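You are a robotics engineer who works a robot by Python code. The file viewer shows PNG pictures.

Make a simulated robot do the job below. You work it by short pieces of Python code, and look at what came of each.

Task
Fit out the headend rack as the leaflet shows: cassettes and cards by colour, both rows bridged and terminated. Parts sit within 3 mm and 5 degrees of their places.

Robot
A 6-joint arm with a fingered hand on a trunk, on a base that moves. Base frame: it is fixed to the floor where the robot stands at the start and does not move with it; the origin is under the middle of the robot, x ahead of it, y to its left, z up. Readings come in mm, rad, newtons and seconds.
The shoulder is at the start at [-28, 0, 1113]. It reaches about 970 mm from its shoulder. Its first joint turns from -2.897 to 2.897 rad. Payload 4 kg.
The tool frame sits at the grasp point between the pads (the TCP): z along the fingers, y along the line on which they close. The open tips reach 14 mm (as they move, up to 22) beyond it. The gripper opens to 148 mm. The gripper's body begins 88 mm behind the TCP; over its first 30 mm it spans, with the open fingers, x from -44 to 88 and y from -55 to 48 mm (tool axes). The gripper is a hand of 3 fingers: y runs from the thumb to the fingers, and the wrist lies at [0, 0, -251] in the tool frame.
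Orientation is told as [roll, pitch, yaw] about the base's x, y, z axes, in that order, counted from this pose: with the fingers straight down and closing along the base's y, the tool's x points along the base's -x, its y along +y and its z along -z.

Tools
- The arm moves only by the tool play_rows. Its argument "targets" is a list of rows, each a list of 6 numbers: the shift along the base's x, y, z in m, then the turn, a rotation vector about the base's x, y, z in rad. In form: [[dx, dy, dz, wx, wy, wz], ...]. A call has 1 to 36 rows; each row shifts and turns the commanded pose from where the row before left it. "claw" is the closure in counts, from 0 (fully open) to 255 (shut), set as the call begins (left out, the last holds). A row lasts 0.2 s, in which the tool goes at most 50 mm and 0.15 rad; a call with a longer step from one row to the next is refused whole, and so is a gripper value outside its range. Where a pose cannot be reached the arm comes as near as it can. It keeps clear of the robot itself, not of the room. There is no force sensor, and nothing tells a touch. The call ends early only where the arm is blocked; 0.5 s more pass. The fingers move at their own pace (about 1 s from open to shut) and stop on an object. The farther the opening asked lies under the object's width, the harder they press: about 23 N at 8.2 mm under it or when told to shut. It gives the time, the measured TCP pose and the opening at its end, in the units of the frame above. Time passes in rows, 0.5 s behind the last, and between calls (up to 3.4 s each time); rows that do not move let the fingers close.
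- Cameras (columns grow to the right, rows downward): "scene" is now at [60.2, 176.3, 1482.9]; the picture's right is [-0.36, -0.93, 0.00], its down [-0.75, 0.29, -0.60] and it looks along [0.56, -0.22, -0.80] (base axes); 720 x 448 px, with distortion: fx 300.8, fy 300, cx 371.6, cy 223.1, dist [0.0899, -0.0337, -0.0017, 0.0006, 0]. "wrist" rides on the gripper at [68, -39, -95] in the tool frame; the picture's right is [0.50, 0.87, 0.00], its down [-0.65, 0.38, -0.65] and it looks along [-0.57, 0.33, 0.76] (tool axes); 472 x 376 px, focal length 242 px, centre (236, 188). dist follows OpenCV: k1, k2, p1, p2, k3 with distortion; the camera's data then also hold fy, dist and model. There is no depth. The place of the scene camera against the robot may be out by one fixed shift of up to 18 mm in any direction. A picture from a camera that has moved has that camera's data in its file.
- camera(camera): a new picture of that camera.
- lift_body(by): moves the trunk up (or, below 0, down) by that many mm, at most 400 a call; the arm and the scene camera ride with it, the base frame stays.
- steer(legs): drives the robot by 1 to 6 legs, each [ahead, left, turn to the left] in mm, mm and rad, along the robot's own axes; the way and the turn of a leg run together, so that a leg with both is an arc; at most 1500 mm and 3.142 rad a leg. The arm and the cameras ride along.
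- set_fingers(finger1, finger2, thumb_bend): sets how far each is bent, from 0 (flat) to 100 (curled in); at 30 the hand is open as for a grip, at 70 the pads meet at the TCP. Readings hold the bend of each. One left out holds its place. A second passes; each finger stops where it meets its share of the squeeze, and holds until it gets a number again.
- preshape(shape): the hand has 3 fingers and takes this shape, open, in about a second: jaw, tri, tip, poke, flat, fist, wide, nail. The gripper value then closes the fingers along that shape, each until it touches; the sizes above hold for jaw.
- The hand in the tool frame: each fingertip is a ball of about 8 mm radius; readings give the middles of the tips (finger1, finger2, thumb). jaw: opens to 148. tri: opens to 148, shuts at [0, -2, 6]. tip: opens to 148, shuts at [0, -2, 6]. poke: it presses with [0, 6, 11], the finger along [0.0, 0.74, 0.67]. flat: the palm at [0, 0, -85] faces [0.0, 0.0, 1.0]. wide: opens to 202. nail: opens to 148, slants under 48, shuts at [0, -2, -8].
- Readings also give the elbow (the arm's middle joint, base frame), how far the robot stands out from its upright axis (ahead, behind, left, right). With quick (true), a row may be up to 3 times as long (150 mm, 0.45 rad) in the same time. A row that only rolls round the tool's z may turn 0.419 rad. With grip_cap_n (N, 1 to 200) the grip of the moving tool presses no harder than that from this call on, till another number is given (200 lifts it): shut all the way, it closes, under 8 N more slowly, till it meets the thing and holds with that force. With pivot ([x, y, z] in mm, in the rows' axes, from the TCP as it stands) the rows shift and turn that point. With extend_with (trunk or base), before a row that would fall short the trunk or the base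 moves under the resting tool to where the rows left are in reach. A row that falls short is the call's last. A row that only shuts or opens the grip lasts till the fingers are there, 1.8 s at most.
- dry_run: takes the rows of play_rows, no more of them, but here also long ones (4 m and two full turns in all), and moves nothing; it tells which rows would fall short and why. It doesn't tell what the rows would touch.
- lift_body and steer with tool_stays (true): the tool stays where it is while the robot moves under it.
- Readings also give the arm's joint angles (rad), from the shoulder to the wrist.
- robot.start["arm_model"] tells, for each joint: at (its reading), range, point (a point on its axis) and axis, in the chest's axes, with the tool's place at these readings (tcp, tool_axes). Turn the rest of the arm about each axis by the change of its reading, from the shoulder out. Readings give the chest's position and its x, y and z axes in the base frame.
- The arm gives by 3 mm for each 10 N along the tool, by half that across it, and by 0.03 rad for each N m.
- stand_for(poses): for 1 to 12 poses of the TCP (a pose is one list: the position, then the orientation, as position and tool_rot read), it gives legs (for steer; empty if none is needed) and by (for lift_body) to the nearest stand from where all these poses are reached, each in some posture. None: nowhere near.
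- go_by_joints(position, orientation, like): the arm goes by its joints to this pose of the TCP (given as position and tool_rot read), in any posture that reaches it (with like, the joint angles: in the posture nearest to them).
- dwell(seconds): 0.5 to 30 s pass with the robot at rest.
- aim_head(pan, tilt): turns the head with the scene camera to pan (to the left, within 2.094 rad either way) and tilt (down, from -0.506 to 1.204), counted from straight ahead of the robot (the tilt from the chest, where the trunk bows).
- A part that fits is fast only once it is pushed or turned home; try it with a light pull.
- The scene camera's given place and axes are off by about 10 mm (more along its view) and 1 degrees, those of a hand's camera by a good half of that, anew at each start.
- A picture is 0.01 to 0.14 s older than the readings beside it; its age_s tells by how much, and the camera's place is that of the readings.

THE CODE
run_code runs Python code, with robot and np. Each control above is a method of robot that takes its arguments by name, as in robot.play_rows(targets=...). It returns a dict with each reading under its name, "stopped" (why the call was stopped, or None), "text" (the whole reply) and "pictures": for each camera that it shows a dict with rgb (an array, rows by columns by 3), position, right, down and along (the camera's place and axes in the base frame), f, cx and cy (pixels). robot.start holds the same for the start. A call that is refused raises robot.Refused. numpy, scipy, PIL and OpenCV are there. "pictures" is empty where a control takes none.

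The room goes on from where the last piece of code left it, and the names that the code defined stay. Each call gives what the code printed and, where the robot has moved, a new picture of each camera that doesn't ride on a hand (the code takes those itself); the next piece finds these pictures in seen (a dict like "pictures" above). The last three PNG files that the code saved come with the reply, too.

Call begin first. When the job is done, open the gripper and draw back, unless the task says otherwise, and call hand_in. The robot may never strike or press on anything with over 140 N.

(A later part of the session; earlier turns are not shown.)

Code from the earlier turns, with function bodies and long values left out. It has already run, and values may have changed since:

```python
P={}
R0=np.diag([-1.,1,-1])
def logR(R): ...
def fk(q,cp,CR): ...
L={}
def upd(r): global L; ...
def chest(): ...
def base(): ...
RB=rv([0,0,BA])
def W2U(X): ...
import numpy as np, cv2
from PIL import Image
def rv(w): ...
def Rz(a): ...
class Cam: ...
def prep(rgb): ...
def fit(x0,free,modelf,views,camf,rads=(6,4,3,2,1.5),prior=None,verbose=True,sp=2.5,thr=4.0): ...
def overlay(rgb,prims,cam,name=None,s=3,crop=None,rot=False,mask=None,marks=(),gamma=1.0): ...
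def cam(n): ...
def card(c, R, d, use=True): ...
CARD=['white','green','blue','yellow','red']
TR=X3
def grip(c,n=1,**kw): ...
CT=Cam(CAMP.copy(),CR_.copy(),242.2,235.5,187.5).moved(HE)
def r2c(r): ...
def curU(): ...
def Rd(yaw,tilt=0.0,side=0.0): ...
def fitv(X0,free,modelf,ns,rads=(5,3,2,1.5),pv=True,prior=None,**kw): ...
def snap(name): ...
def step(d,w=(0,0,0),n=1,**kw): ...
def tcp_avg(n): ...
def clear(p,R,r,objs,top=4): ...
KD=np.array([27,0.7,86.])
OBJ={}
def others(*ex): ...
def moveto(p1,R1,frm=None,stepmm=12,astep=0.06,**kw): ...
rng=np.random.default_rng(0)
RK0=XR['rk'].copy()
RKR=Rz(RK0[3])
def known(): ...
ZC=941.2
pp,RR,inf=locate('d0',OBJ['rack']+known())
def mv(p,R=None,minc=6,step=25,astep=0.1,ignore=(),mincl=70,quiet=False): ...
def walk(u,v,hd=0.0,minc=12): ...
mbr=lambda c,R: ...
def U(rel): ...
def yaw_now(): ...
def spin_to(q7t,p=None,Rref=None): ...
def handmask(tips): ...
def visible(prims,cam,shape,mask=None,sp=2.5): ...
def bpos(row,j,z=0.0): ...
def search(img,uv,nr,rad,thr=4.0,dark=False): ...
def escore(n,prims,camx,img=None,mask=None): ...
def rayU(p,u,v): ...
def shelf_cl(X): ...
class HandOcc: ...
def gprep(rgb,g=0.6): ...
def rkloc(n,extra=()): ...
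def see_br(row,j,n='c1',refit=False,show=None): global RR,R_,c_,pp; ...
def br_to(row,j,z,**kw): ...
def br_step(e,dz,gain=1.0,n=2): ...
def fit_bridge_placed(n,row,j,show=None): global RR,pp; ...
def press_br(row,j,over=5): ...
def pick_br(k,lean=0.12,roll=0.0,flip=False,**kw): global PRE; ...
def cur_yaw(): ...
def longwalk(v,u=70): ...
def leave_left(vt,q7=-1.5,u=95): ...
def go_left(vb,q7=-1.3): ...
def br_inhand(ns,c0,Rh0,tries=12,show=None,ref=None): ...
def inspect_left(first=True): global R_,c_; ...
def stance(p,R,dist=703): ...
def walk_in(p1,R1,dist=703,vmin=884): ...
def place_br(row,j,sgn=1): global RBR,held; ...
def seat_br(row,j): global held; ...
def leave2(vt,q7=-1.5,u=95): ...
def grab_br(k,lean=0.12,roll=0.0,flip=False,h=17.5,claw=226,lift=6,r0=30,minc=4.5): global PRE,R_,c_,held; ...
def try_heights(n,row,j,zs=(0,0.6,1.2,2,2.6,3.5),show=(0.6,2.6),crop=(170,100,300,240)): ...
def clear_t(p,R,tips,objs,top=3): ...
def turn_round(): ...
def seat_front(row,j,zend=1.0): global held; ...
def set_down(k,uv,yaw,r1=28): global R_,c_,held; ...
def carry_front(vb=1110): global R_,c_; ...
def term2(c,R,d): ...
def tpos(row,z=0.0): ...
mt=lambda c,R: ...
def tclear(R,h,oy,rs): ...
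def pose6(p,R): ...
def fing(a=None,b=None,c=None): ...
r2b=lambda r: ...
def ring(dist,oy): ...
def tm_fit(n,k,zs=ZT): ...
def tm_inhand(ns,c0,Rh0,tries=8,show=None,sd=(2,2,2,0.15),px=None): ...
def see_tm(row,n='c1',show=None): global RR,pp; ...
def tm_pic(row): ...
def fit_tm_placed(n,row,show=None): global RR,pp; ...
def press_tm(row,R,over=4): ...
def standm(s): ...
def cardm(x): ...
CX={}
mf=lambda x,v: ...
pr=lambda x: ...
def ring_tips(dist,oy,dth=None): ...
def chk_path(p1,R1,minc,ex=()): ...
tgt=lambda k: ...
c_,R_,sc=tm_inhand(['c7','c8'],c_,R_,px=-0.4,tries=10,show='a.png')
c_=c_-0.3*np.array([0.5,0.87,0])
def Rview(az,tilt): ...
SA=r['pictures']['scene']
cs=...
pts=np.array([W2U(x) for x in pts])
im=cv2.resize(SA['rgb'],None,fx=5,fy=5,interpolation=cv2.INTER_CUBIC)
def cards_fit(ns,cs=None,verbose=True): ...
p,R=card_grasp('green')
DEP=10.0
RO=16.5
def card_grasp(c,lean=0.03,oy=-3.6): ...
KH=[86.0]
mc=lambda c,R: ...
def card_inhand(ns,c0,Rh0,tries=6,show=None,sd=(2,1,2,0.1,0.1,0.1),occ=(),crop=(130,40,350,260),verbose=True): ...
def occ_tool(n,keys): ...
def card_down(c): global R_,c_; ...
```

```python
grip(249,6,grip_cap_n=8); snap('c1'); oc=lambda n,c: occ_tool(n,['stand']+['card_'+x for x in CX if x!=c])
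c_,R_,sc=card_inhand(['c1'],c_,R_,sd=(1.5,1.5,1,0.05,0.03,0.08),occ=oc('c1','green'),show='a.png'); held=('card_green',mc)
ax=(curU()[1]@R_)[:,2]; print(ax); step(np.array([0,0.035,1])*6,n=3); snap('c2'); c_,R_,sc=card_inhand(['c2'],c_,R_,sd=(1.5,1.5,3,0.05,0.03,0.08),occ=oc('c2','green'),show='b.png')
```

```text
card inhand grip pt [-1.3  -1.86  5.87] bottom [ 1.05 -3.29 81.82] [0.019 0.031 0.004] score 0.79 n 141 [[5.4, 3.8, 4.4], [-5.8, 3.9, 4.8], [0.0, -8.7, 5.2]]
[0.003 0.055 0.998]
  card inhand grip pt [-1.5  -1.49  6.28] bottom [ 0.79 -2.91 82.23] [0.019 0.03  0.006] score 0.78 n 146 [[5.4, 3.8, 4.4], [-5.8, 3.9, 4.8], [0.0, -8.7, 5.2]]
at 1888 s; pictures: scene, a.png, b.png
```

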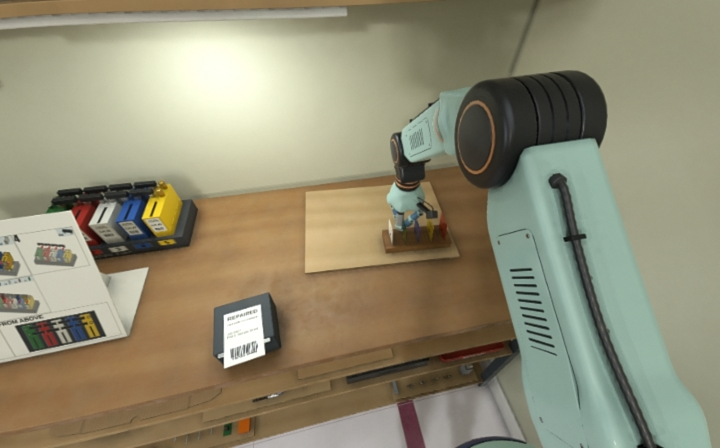

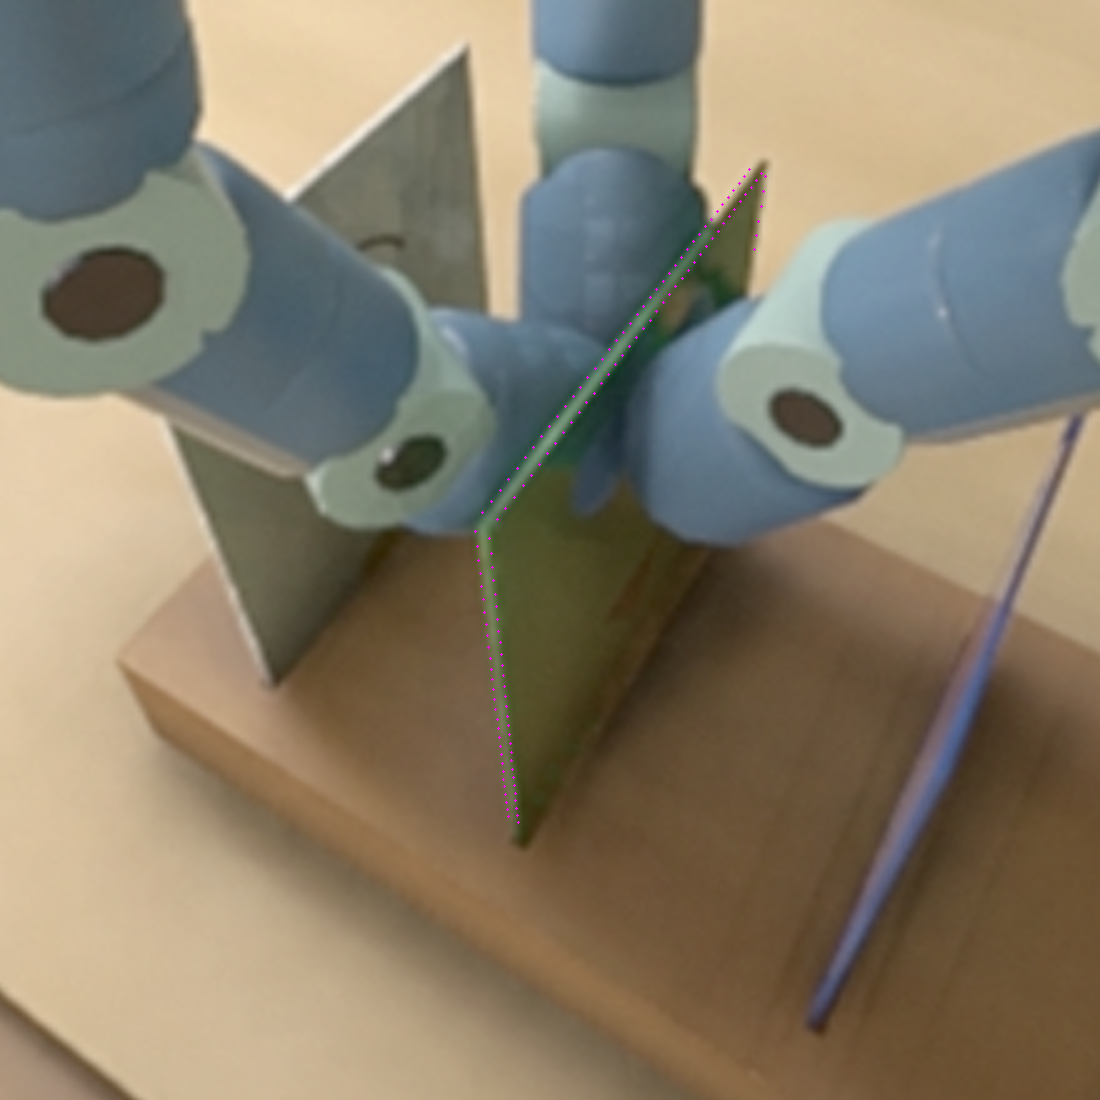

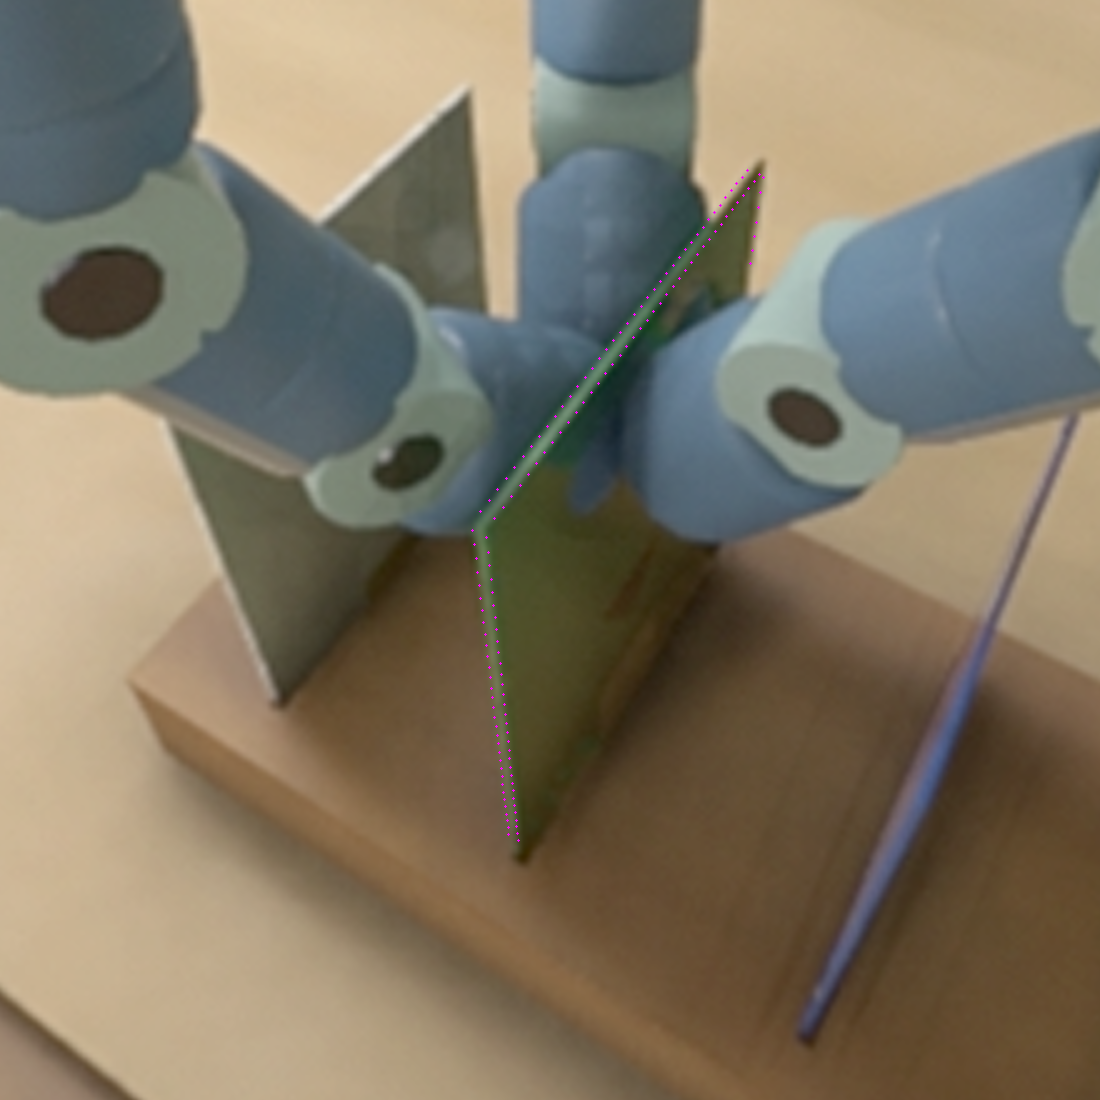

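```python
def card_out(c):
    global c_,R_
    step(np.array([0,0.035,1])*24,n=5); snap('c2'); c_,R_,sc=card_inhand(['c2'],c_,R_,sd=(1.5,1.5,2,0.15,0.04,0.08),occ=oc('c2',c),tries=8)
    if sc<0.5 or (c_+R_@[0,0,-DEP])[2]>9.5: raise RuntimeError('slipped?')
    step([0,0,75],n=5); CX.pop(c); OBJ.pop('card_'+c); o=W2U(base()[0])
    mv([o[0]+675,-380 if o[1]>-560 else -430,1012],Rd(0,0.03),quiet=True); upd(robot.dwell(seconds=2)); snap('i1'); step([0,25,0],n=2); snap('i2')
    card_inhand(['i1'],c_,R_,sd=(1.5,1,2,0.15,0.04,0.08),tries=8); c_,R_,sc=card_inhand(['i1','i2'],c_,R_,sd=(1.5,1,2,0.15,0.04,0.08),tries=8,show='a.png',crop=(150,40,330,260))
card_out('green')
```

```text
card inhand grip pt [-1.49 -1.6   6.56] bottom [ 1.65  0.1  82.47] [-0.022  0.041  0.005] score 0.8 n 209 [[5.4, 3.8, 4.4], [-5.9, 4.7, 5.3], [0.0, -8.7, 5.2]]
  card inhand grip pt [-2.1  -1.51  7.11] bottom [ 1.    1.04 83.  ] [-0.033  0.041  0.012] score 0.8 n 210 [[7.0, 5.1, 5.7], [-6.7, 5.5, 5.8], [0.1, -8.8, 5.9]]
  card inhand grip pt [-2.72 -1.22  8.07] bottom [ 0.48  1.34 83.96] [-0.033  0.042  0.015] score 0.64 n 418 [[8.1, 5.4, 5.1], [-6.7, 5.5, 5.8], [-0.2, -9.6, 6.5]]
at 1895 s; pictures: scene, a.png
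```

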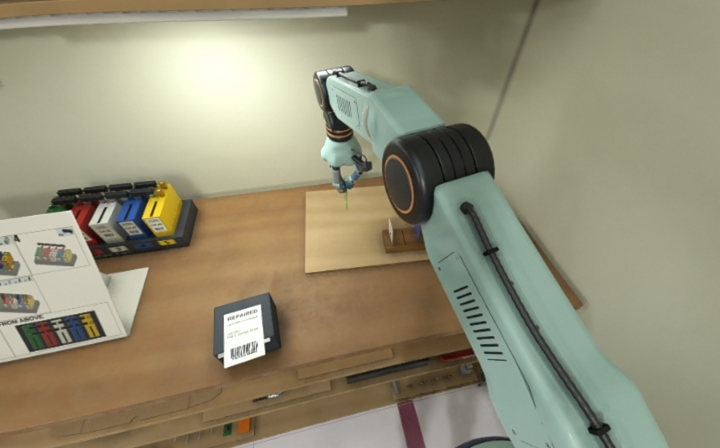

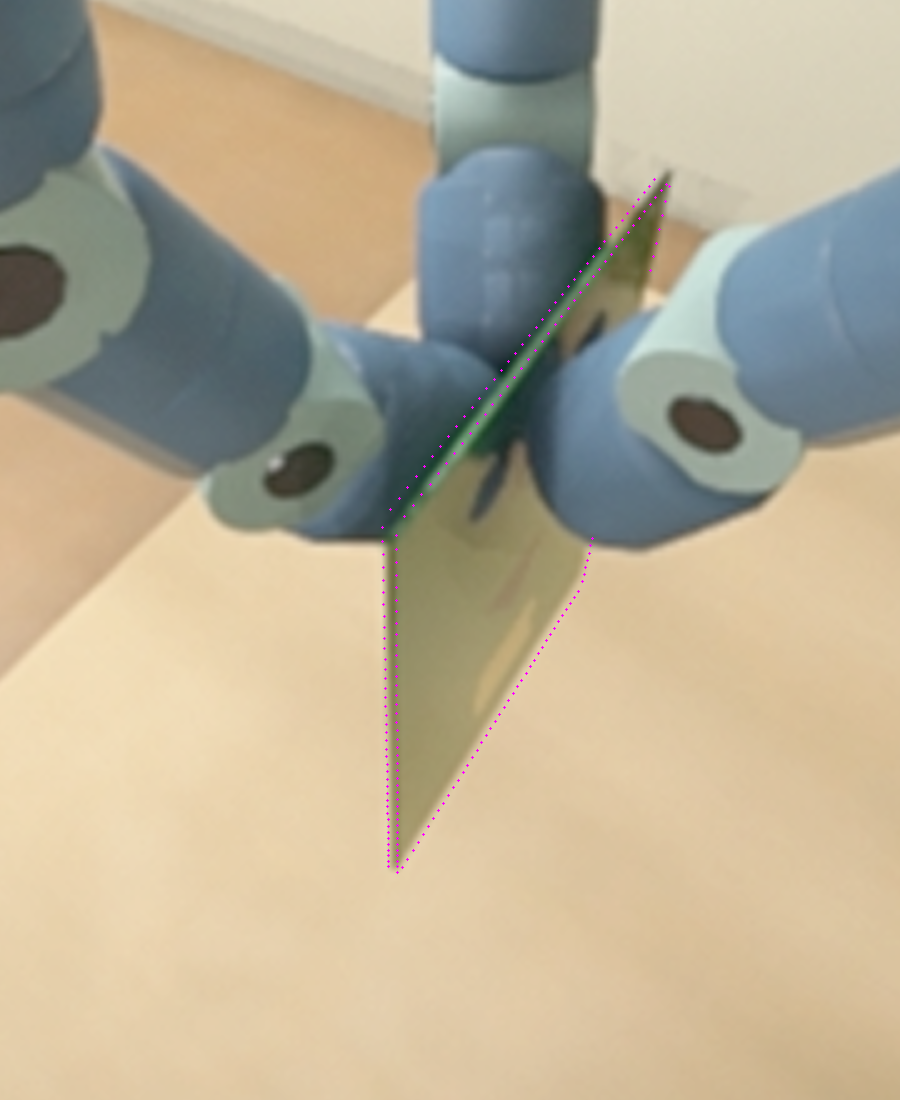

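```python
for i in range(3):
    snap('i%d'%i); c_,R_,sc=card_inhand(['i%d'%i],c_,R_,sd=(1.5,1,2,0.15,0.04,0.08),tries=6,show='a.png',crop=(150,40,330,260))
    if (c_+R_@[0,0,-DEP])[2]>11: break
    upd(robot.dwell(seconds=2))
```

```text
card inhand grip pt [-2.56 -1.3   8.78] bottom [-1.48  2.33 84.69] [-0.048  0.014  0.009] score 0.8 n 206 [[8.1, 5.4, 5.1], [-6.7, 5.5, 5.8], [-0.2, -9.6, 6.5]]
  card inhand grip pt [-2.59 -1.21  8.79] bottom [-1.21  1.78 84.72] [-0.039  0.018 -0.012] score 0.82 n 206 [[8.1, 5.4, 5.1], [-8.7, 5.6, 4.5], [-0.2, -9.6, 6.5]]
  card inhand grip pt [-2.69 -1.15  8.95] bottom [-1.22  1.81 84.88] [-0.039  0.019 -0.012] score 0.83 n 204 [[8.1, 5.4, 5.1], [-8.7, 5.6, 4.5], [-0.2, -9.6, 6.5]]
at 1901 s; pictures: scene, a.png
```

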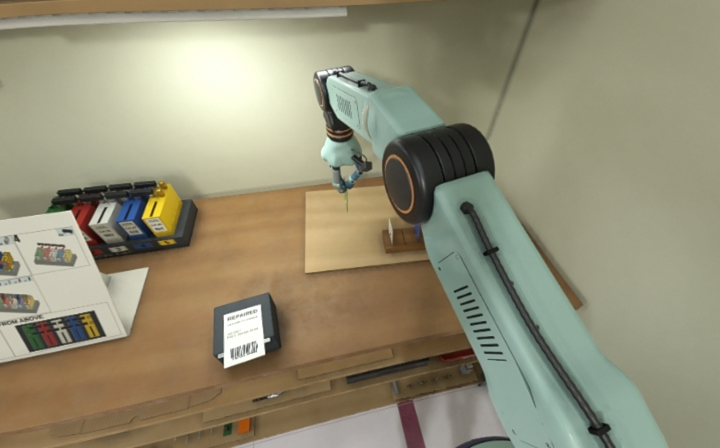

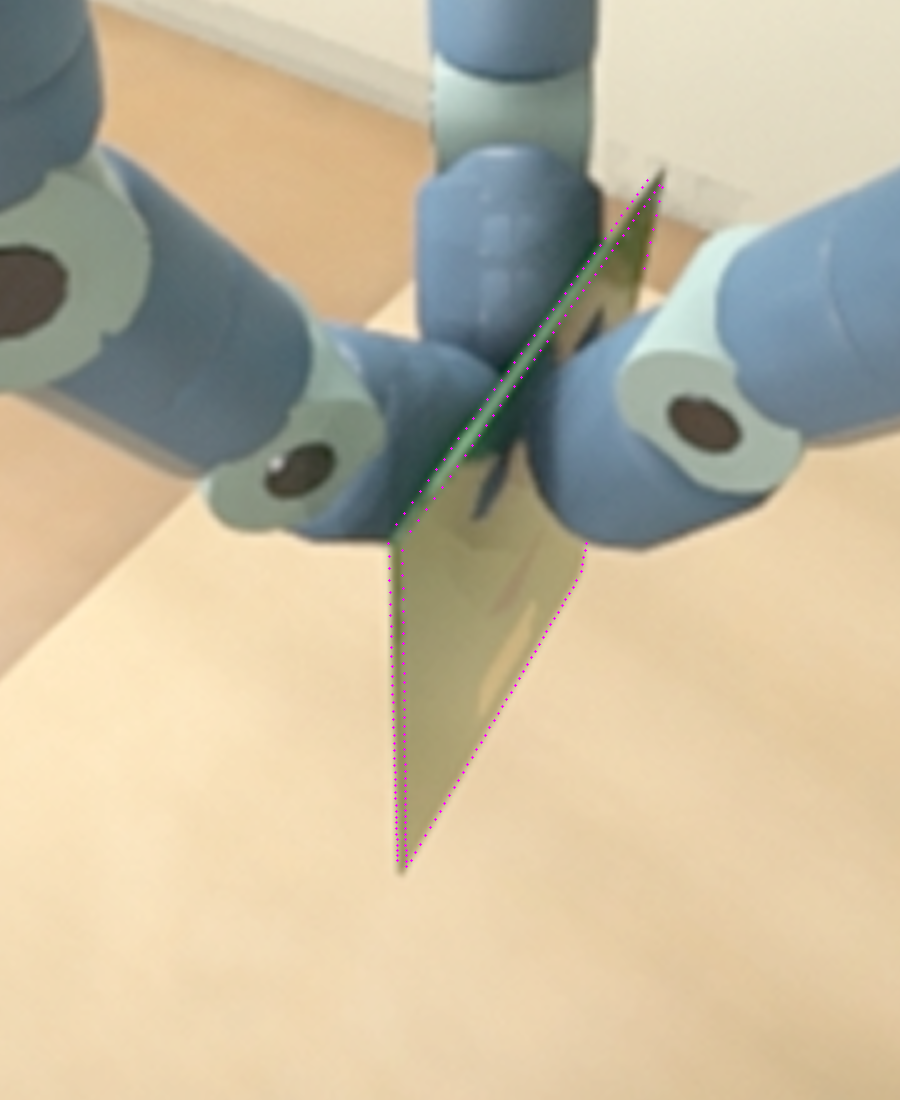

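```python
SL={'green':0,'red':1,'white':2,'blue':3,'yellow':4}
def spos(c,z=0.0):
    X=RK0[:3]+RKR@[-32.85,(2-SL[c])*58,0]; X[2]=ZC+z; return X
def cbot(): return c_-R_[:,2]*KH[0]
def to_rack(c,zb=10):
    global RC
    RC=RKR@R_.T; o=W2U(base()[0]); b=RC@cbot(); v=spos(c)[1]-b[1]
    mv([o[0]+686,o[1],ZC+zb-b[2]],RC,mincl=64); walk(70,-60); walk(72,v,minc=7); upd(robot.aim_head(pan=0.0,tilt=0.6))
    o=W2U(base()[0]); walk(o[0]+spos(c)[0]-b[0]-curU()[0][0]-2,v,minc=7)
def see_card(c,n='c1',refit=True,show=None,inside=False):
    global pp,RR,c_,R_
    snap(n)
    if refit:
        c_,R_,sc=card_inhand([n],c_,R_,sd=(0.7,0.5,0.8,0.04,0.02,0.03),tries=4,occ=occ_tool(n,[c]) if inside else ())
    pp,RR,inf=rkloc(n,mc(c_,R_)); e=RKR.T@(pp+RR@cbot()-spos(c)); w=logR(RKR.T@RR@R_)
    print('   card bottom off (u,v,up)',e.round(2),'rot',w,'n',inf['n'],round(inf['med'],2),'read-seen',(tcp_avg(n)[0]-pp).round(1))
    if show: overlay(P[n]['rgb'],known()+mc(pp+RR@c_,RR@R_),Cam(pp+RR@CT.o,RR@CT.R,CT.f,CT.cx,CT.cy),show,mask=handmask(P[n]['tips']),s=6,crop=(160,25,320,245),rot=True,gamma=0.7)
    return e,w
to_rack('green'); e,w=see_card('green',show='a.png'); print(L['joint angles'])
```

```text
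mv [ 736. -502. 1036.] q [-0.01  0.97  0.    0.72 -0.04  1.36 -1.54] shelf 75 clear (46.1, 'card_white', 'held', np.int64(8))
walk (70, -60, 0.0) clear (51.6, 'card_white', 'held', np.int64(1)) base now [ 70.4 -64.9   0. ] -0.003
walk (72, np.float64(375.54873524668506), 0.0) clear (7.4, 'yellow', 'held', np.int64(10)) base now [ 74.3 372.6   0. ] 0.002
walk (np.float64(114.57782573774898), np.float64(375.54873524668506), 0.0) clear (8.2, 'green', 'held', np.int64(22)) base now [113.4 374.5   0. ] 0.0
  card inhand grip pt [-2.72 -1.2   9.02] bottom [-1.53  3.85 84.84] [-0.067  0.015 -0.014] score 0.53 n 153 [[8.1, 5.4, 5.1], [-8.7, 5.6, 4.5], [-0.2, -9.6, 6.5]]
   card bottom off (u,v,up) [-1.42 -3.91  8.08] rot [ 0.033 -0.01  -0.005] n 1112 0.26 read-seen [ 0.3 -0.1 -0.6]
[-0.003, 0.96, 0.0, 0.742, -0.035, 1.337, -1.538]
at 1914 s; pictures: scene, a.png
```

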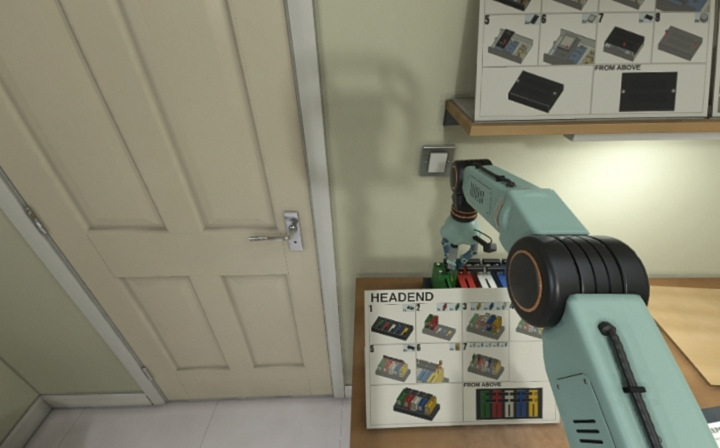

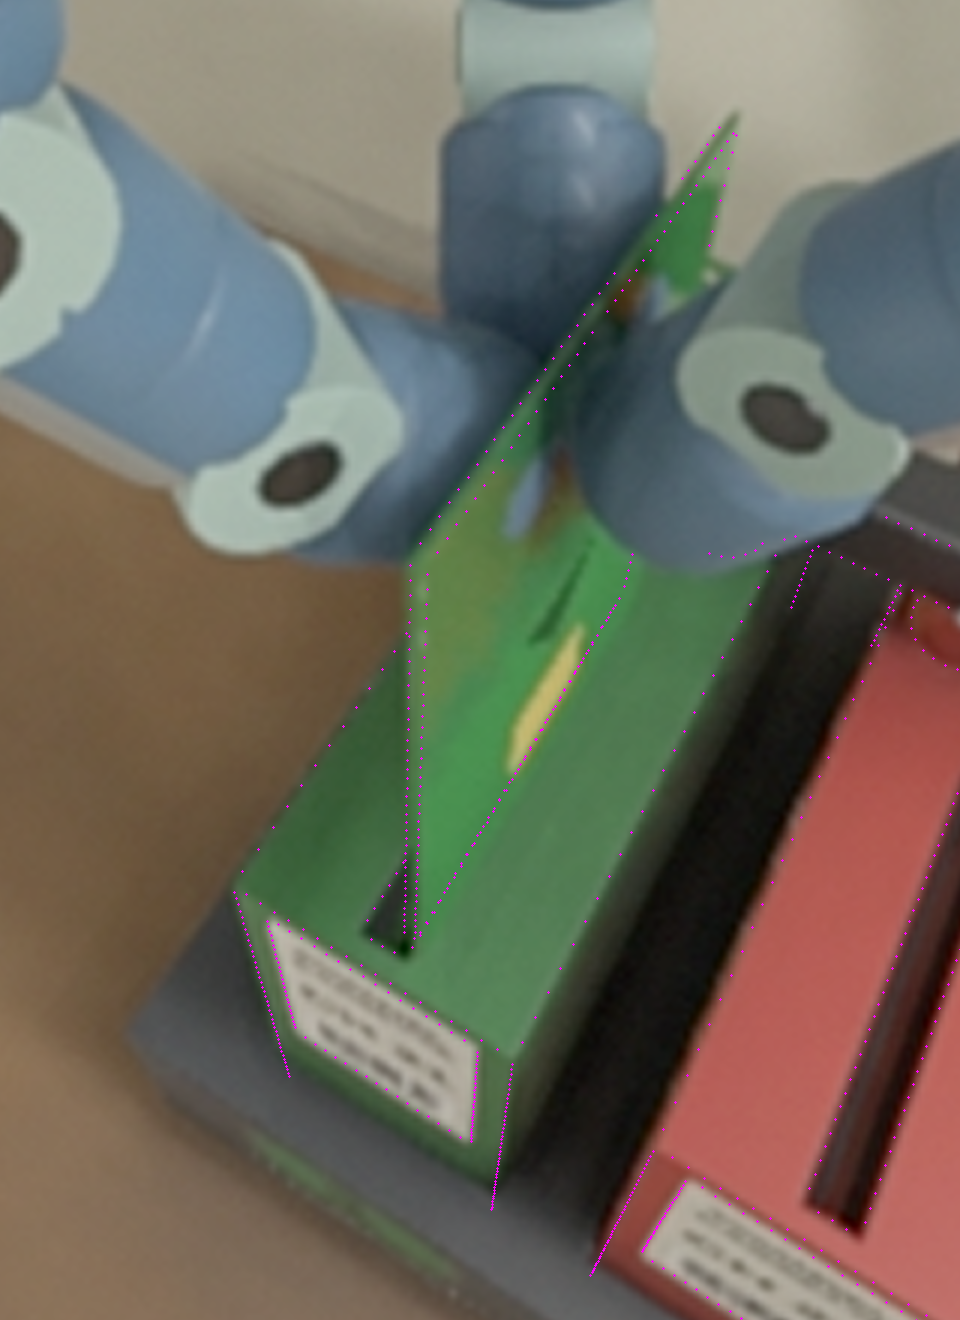

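```python
step([0,45,2],n=3); snap('i1'); c_,R_,sc=card_inhand(['i1'],c_,R_,sd=(1,0.7,1,0.06,0.03,0.04),tries=10,show='a.png',crop=(150,40,330,260))
```

```text
card inhand grip pt [-2.56 -1.31  9.22] bottom [-1.16  1.96 85.13] [-0.043  0.018 -0.015] score 0.61 n 162 [[8.1, 5.4, 5.1], [-8.7, 5.6, 4.5], [-0.2, -9.6, 6.5]]
at 1916 s; pictures: scene, a.png
```

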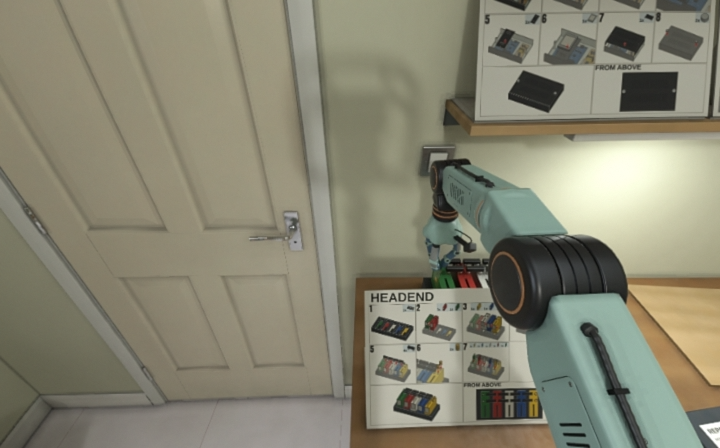

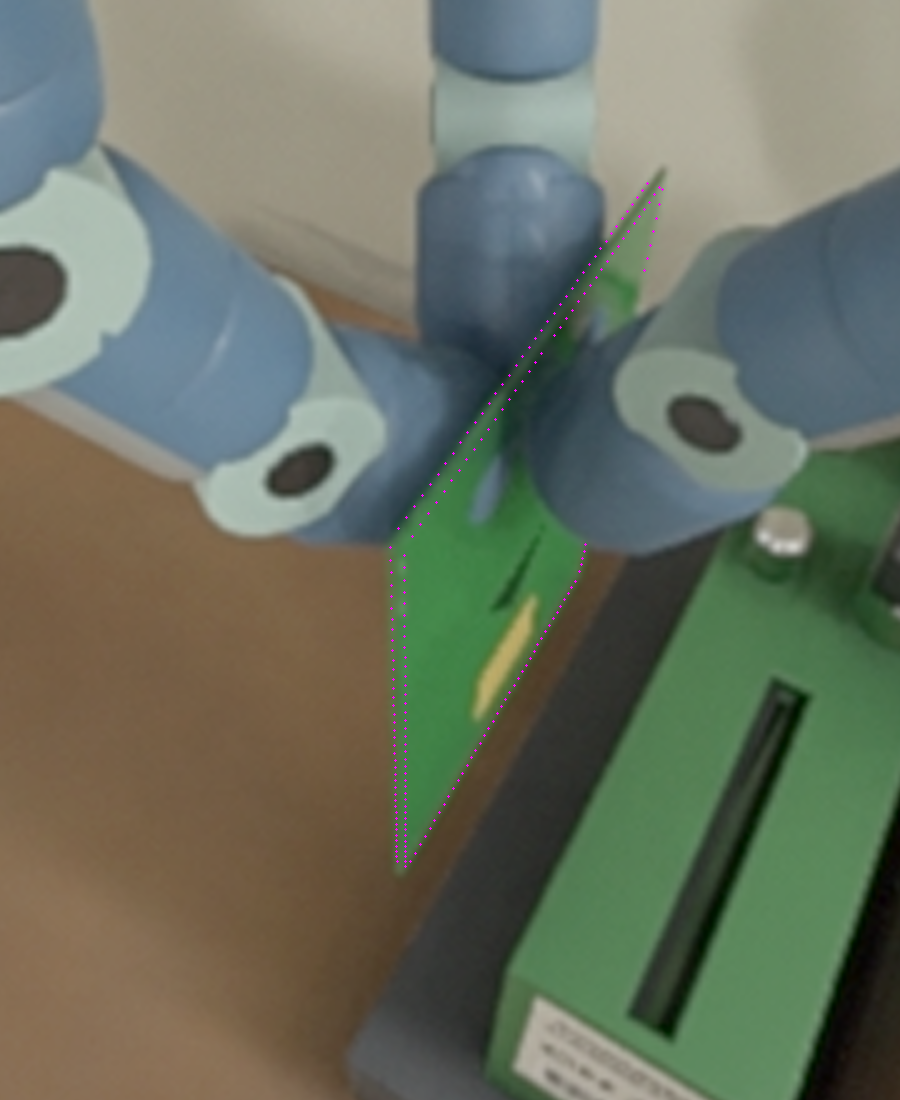

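```python
def card_to(c,z,frm=None):
    R=RKR@R_.T; moveto(spos(c,z)-R@cbot(),R,frm,stepmm=10,astep=0.02)
def card_line(c):
    e,w=see_card(c,refit=False); card_to(c,7,(pp,RR)); e,w=see_card(c,refit=False)
    for z in (3,5,3,5,3):
        step(RKR@[-e[0]*0.7,-e[1]*0.7,z-e[2]],n=2); e,w=see_card(c,refit=False,show='a.png')
        if np.abs(e[:2]).max()<0.6 and e[2]<4.2: break
    return e
e=card_line('green')
```

```text
card bottom off (u,v,up) [-2.88 38.37  9.  ] rot [ 0.009 -0.005 -0.005] n 914 0.25 read-seen [ 0.2 -0.7 -0. ]
   card bottom off (u,v,up) [ 0.9  -0.02  7.67] rot [ 0.003 -0.005 -0.004] n 1078 0.25 read-seen [-0.6 -0.2 -0.3]
   card bottom off (u,v,up) [ 1.16 -0.04  2.99] rot [ 0.002 -0.006 -0.005] n 1052 0.25 read-seen [ 0.3 -0.2 -0.6]
   card bottom off (u,v,up) [-0.51 -0.08  5.64] rot [ 0.002 -0.007 -0.005] n 1070 0.24 read-seen [-0.3  0.7 -0.2]
   card bottom off (u,v,up) [ 1.09 -0.01  2.74] rot [ 0.001 -0.006 -0.005] n 1059 0.25 read-seen [ 0.5 -0.2 -0.1]
   card bottom off (u,v,up) [-0.27  0.03  4.16] rot [ 0.001 -0.007 -0.005] n 1071 0.25 read-seen [ 0.3 -0.  -0.5]
at 1919 s; pictures: scene, a.png
```

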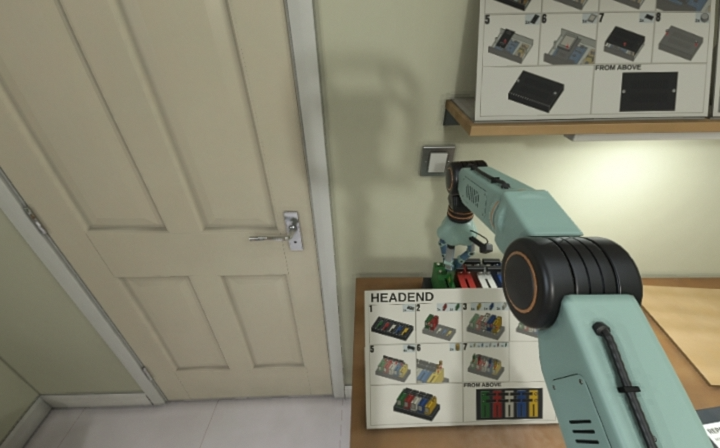

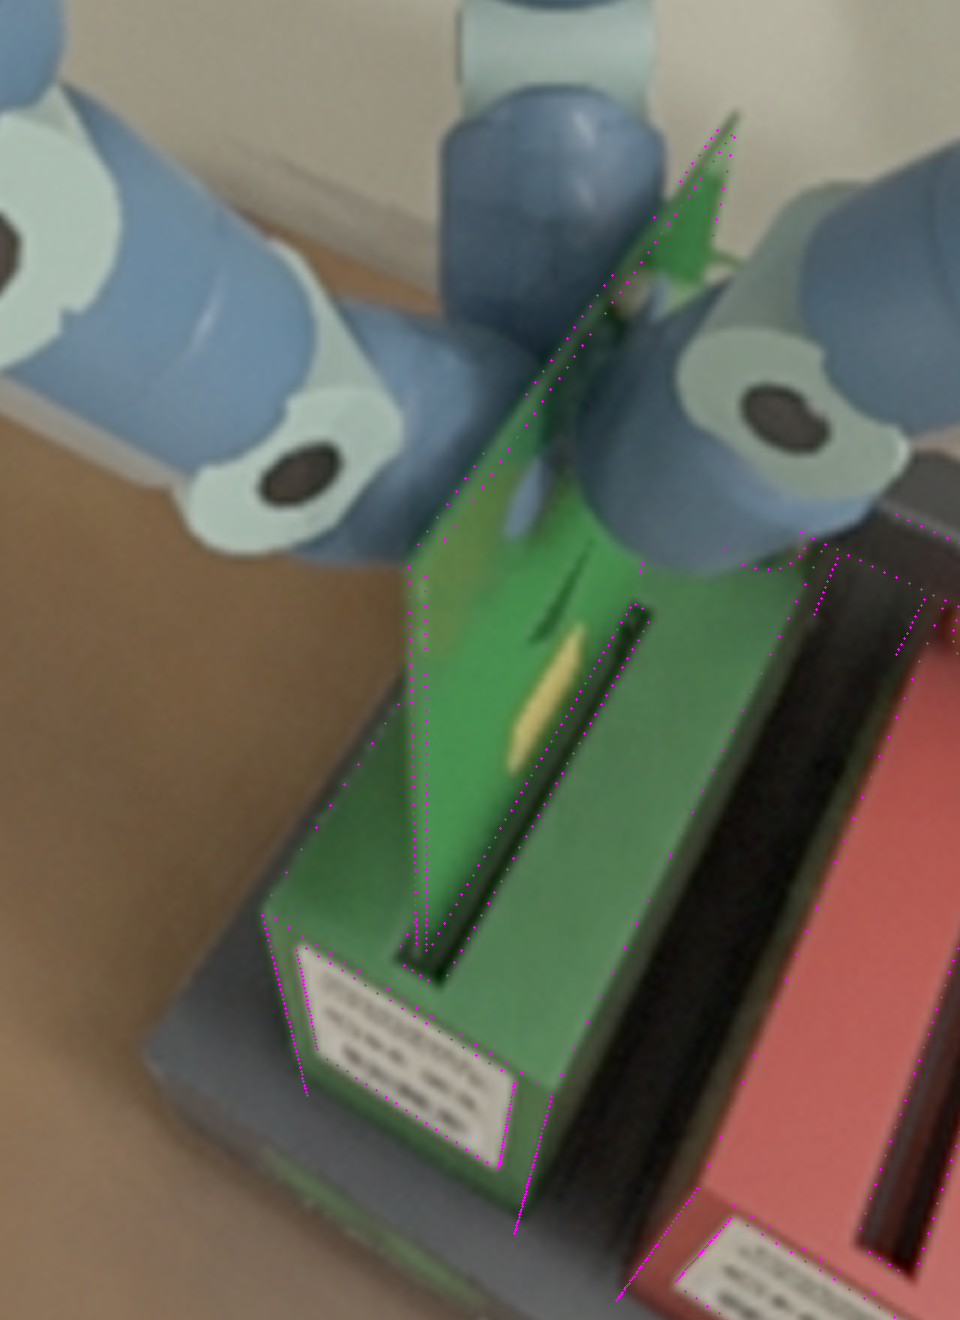

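```python
def card_slip(c,n='c1'):
    occ=[(k,RR.T@(cc-pp),RR.T@Rr,h,False) for k,cc,Rr,h,u in OBJ[c] if k=='box']
    a,Ra,sc=card_inhand([n],c_,R_,sd=(1,0.6,3,0.02,0.02,0.02),tries=4,occ=occ,verbose=False); d=(a+Ra@[0,0,-DEP])-(c_+R_@[0,0,-DEP])
    im=overlay(P[n]['rgb'],mc(c_,R_)+occ,CT,None,mask=HandOcc(P[n]['tips'],(2,)),rot=True,s=4,crop=(185,45,275,245),gamma=0.7)
    print('      slip in hand',d.round(1),logR(Ra@R_.T),round(sc,2),np.round(L['fingertips']).astype(int).tolist()); return d,im
def card_feed(c,zs,e):
    ims=[]
    for z in zs:
        g=0.4 if e[2]<0 else 0.0
        step(RKR@[-e[0]*g,-e[1]*g,z-e[2]],n=int(max(2,abs(z-e[2])/3))); e,w=see_card(c,refit=False); d,im=card_slip(c); ims.append(im)
        if d[2]<-1.8: break
    Image.fromarray(np.hstack(ims)).save('a.png'); return e,d
e,d=card_feed('green',(-3,-10,-22,-35,-44),e)
```

```text
card bottom off (u,v,up) [-0.12  0.05 -2.93] rot [ 0.002 -0.006 -0.004] n 1060 0.26 read-seen [0.5 0.1 0.4]
      slip in hand [0.1 0.1 0.4] [-0.004  0.     0.003] 0.54 [[8, 5, 5], [-9, 6, 4], [0, -10, 6]]
   card bottom off (u,v,up) [ -0.02   0.1  -10.37] rot [ 0.001 -0.005 -0.005] n 1057 0.25 read-seen [ 0.9  0.  -0. ]
      slip in hand [-1.1 -0.3 -1.6] [-0.007  0.012  0.002] 0.54 [[8, 5, 5], [-9, 6, 4], [0, -10, 6]]
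   card bottom off (u,v,up) [ -0.36   0.16 -21.72] rot [ 0.001 -0.006 -0.005] n 1049 0.25 read-seen [ 0.1 -0.6 -0.7]
      slip in hand [-1.6 -0.5 -4.5] [0.    0.01  0.013] 0.58 [[8, 5, 5], [-9, 6, 4], [0, -10, 6]]
at 1922 s; pictures: scene, a.png
```

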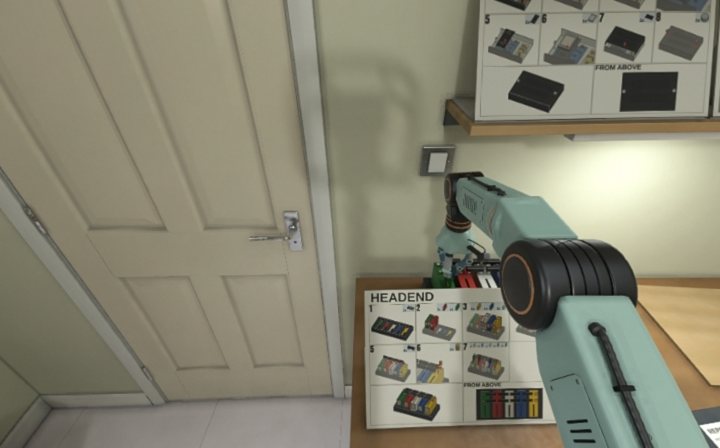

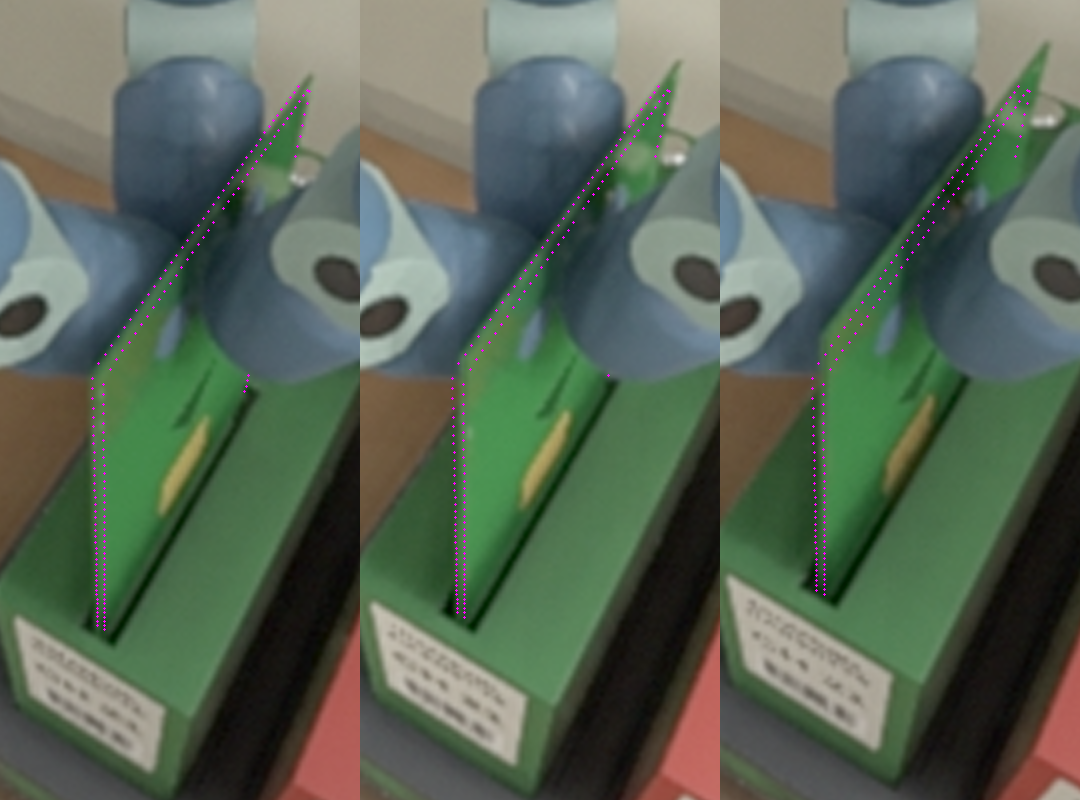

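```python
def card_refit(c,n='c1'):
    global c_,R_
    occ=[(k,RR.T@(cc-pp),RR.T@Rr,h,False) for k,cc,Rr,h,u in OBJ[c] if k=='box']; best=None
    for dz in (0,-2,-4,-7):
        a=card_inhand([n],c_+[0,0,dz],R_,sd=(1.2,0.6,2,0.02,0.02,0.02),tries=3,occ=occ,verbose=False)
        if best is None or a[2]>best[2]: best=a
    d=(best[0]+best[1]@[0,0,-DEP])-(c_+R_@[0,0,-DEP]); c_,R_=best[:2]
    e=RKR.T@(pp+RR@cbot()-spos(c)); top=RKR.T@(pp+RR@c_-spos(c)); print('      slip',d.round(1),'score',round(best[2],2),'-> bottom',e.round(1),'top',top.round(1),logR(RKR.T@RR@R_))
    return e,d,overlay(P[n]['rgb'],mc(c_,R_)+occ,CT,None,mask=HandOcc(P[n]['tips'],(2,)),rot=True,s=4,crop=(180,45,280,255),gamma=0.7)
e,d,im=card_refit('green'); ims=[im]
for i in range(4):
    step([0.6 if i==0 else 0,0,-5],n=3); see_card('green',refit=False); e,d,im=card_refit('green'); ims.append(im)
    if d[2]<-3: break
Image.fromarray(np.hstack(ims)).save('a.png')
```

```text
slip [-2.  -0.2 -3.7] score 0.59 -> bottom [  1.   0. -18.] top [ 1.1  0.  68. ] [ 0.     0.001 -0.02 ]
   card bottom off (u,v,up) [  1.86   0.07 -23.01] rot [-0.     0.002 -0.021] n 1024 0.26 read-seen [ 0.4 -1.3 -0.8]
      slip [ 0.1 -0.2 -0.8] score 0.58 -> bottom [  1.9   0.2 -22.2] top [ 1.9 -0.1 63.8] [ 0.003  0.    -0.023]
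   card bottom off (u,v,up) [  2.02   0.2  -26.51] rot [ 0.004 -0.001 -0.023] n 1008 0.27 read-seen [-0.2  0.1  0.2]
      slip [0.  0.  0.1] score 0.59 -> bottom [  2.1   0.3 -26.6] top [ 1.9 -0.1 59.4] [ 0.004 -0.002 -0.023]
   card bottom off (u,v,up) [  2.26   0.3  -31.91] rot [ 0.004 -0.001 -0.023] n 993 0.27 read-seen [-0.2 -0.3 -0.8]
      slip [ 0.8 -0.4 -1.8] score 0.58 -> bottom [  2.4   0.7 -30.1] top [ 1.2 -0.4 55.9] [ 0.014 -0.013 -0.012]
   card bottom off (u,v,up) [  2.32   0.78 -35.19] rot [ 0.014 -0.013 -0.012] n 993 0.27 read-seen [-0.7  0.6 -0.2]
      slip [ 0.1 -0.   0.2] score 0.57 -> bottom [  2.4   0.7 -35.4] top [ 1.2 -0.4 50.6] [ 0.013 -0.015 -0.014]
at 1926 s; pictures: scene, a.png
```

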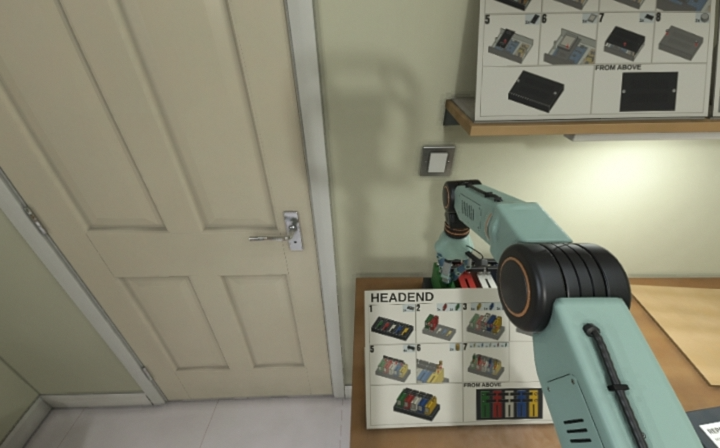

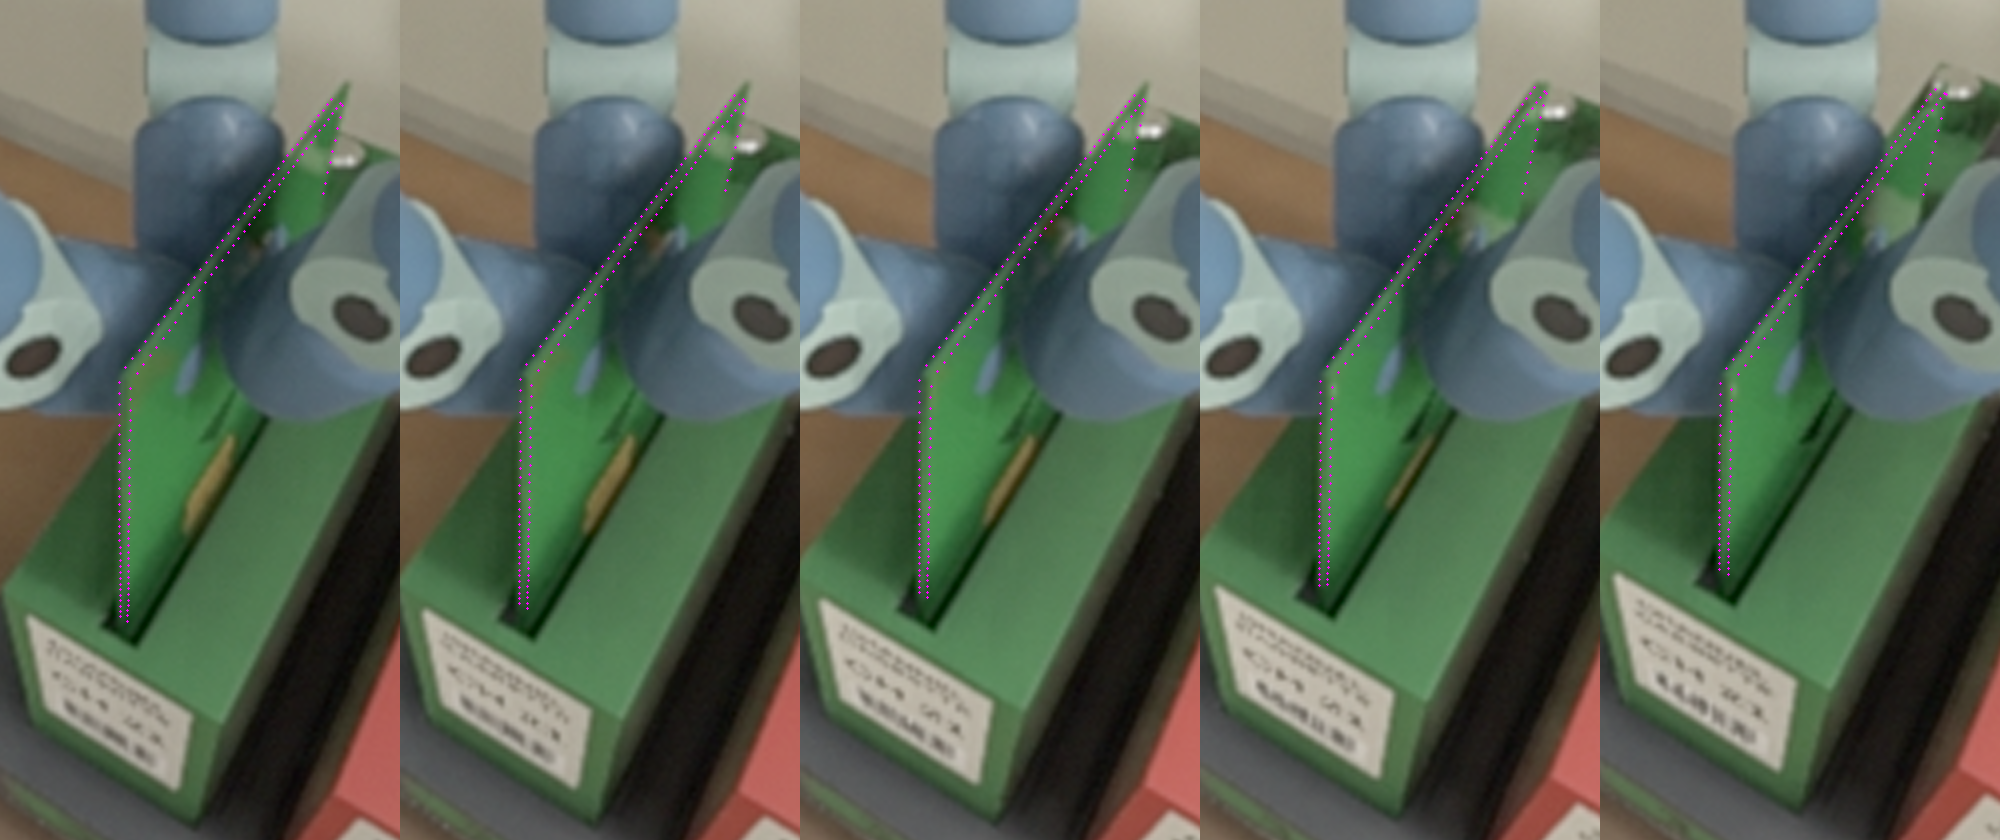

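```python
ims=[]
for i in range(5):
    if pp[2]-6-ZC<15: break
    step([-0.4 if i==0 else 0,0,-5],n=3); see_card('green',refit=False); e,d,im=card_refit('green'); ims.append(im)
    if d[2]<-2.5: break
Image.fromarray(np.hstack(ims)[:,:1990]).save('a.png'); print(pp)
```

```text
card bottom off (u,v,up) [  2.29   0.74 -41.  ] rot [ 0.013 -0.015 -0.014] n 970 0.27 read-seen [-0.2  0.8 -0.7]
      slip [0.2 0.1 0.5] score 0.54 -> bottom [  2.4   0.3 -41.5] top [ 0.8 -0.3 44.5] [ 0.007 -0.019 -0.017]
   card bottom off (u,v,up) [  1.61   0.35 -45.51] rot [ 0.007 -0.019 -0.017] n 959 0.25 read-seen [ 0.2 -1.   0.2]
      slip [0.1 0.1 0.4] score 0.55 -> bottom [  1.7   0.1 -45.9] top [-0.2 -0.1 40.1] [ 0.003 -0.021 -0.018]
   card bottom off (u,v,up) [  2.08   0.17 -51.39] rot [ 0.004 -0.02  -0.018] n 927 0.26 read-seen [-0.7 -0.5 -0. ]
      slip [-0.1  0.1  0.1] score 0.55 -> bottom [  2.3   0.  -51.5] top [ 0.4 -0.  34.5] [ 0.001 -0.022 -0.019]
   card bottom off (u,v,up) [  2.27   0.06 -55.84] rot [ 0.001 -0.022 -0.019] n 912 0.27 read-seen [-0.1 -0.  -0.7]
      slip [ 1.  -0.4 -3.8] score 0.58 -> bottom [  1.2   1.  -52. ] top [-0.7 -0.3 33.9] [ 0.015 -0.022 -0.024]
[798.163 376.211 965.358]
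at 1929 s; pictures: scene, a.png
```

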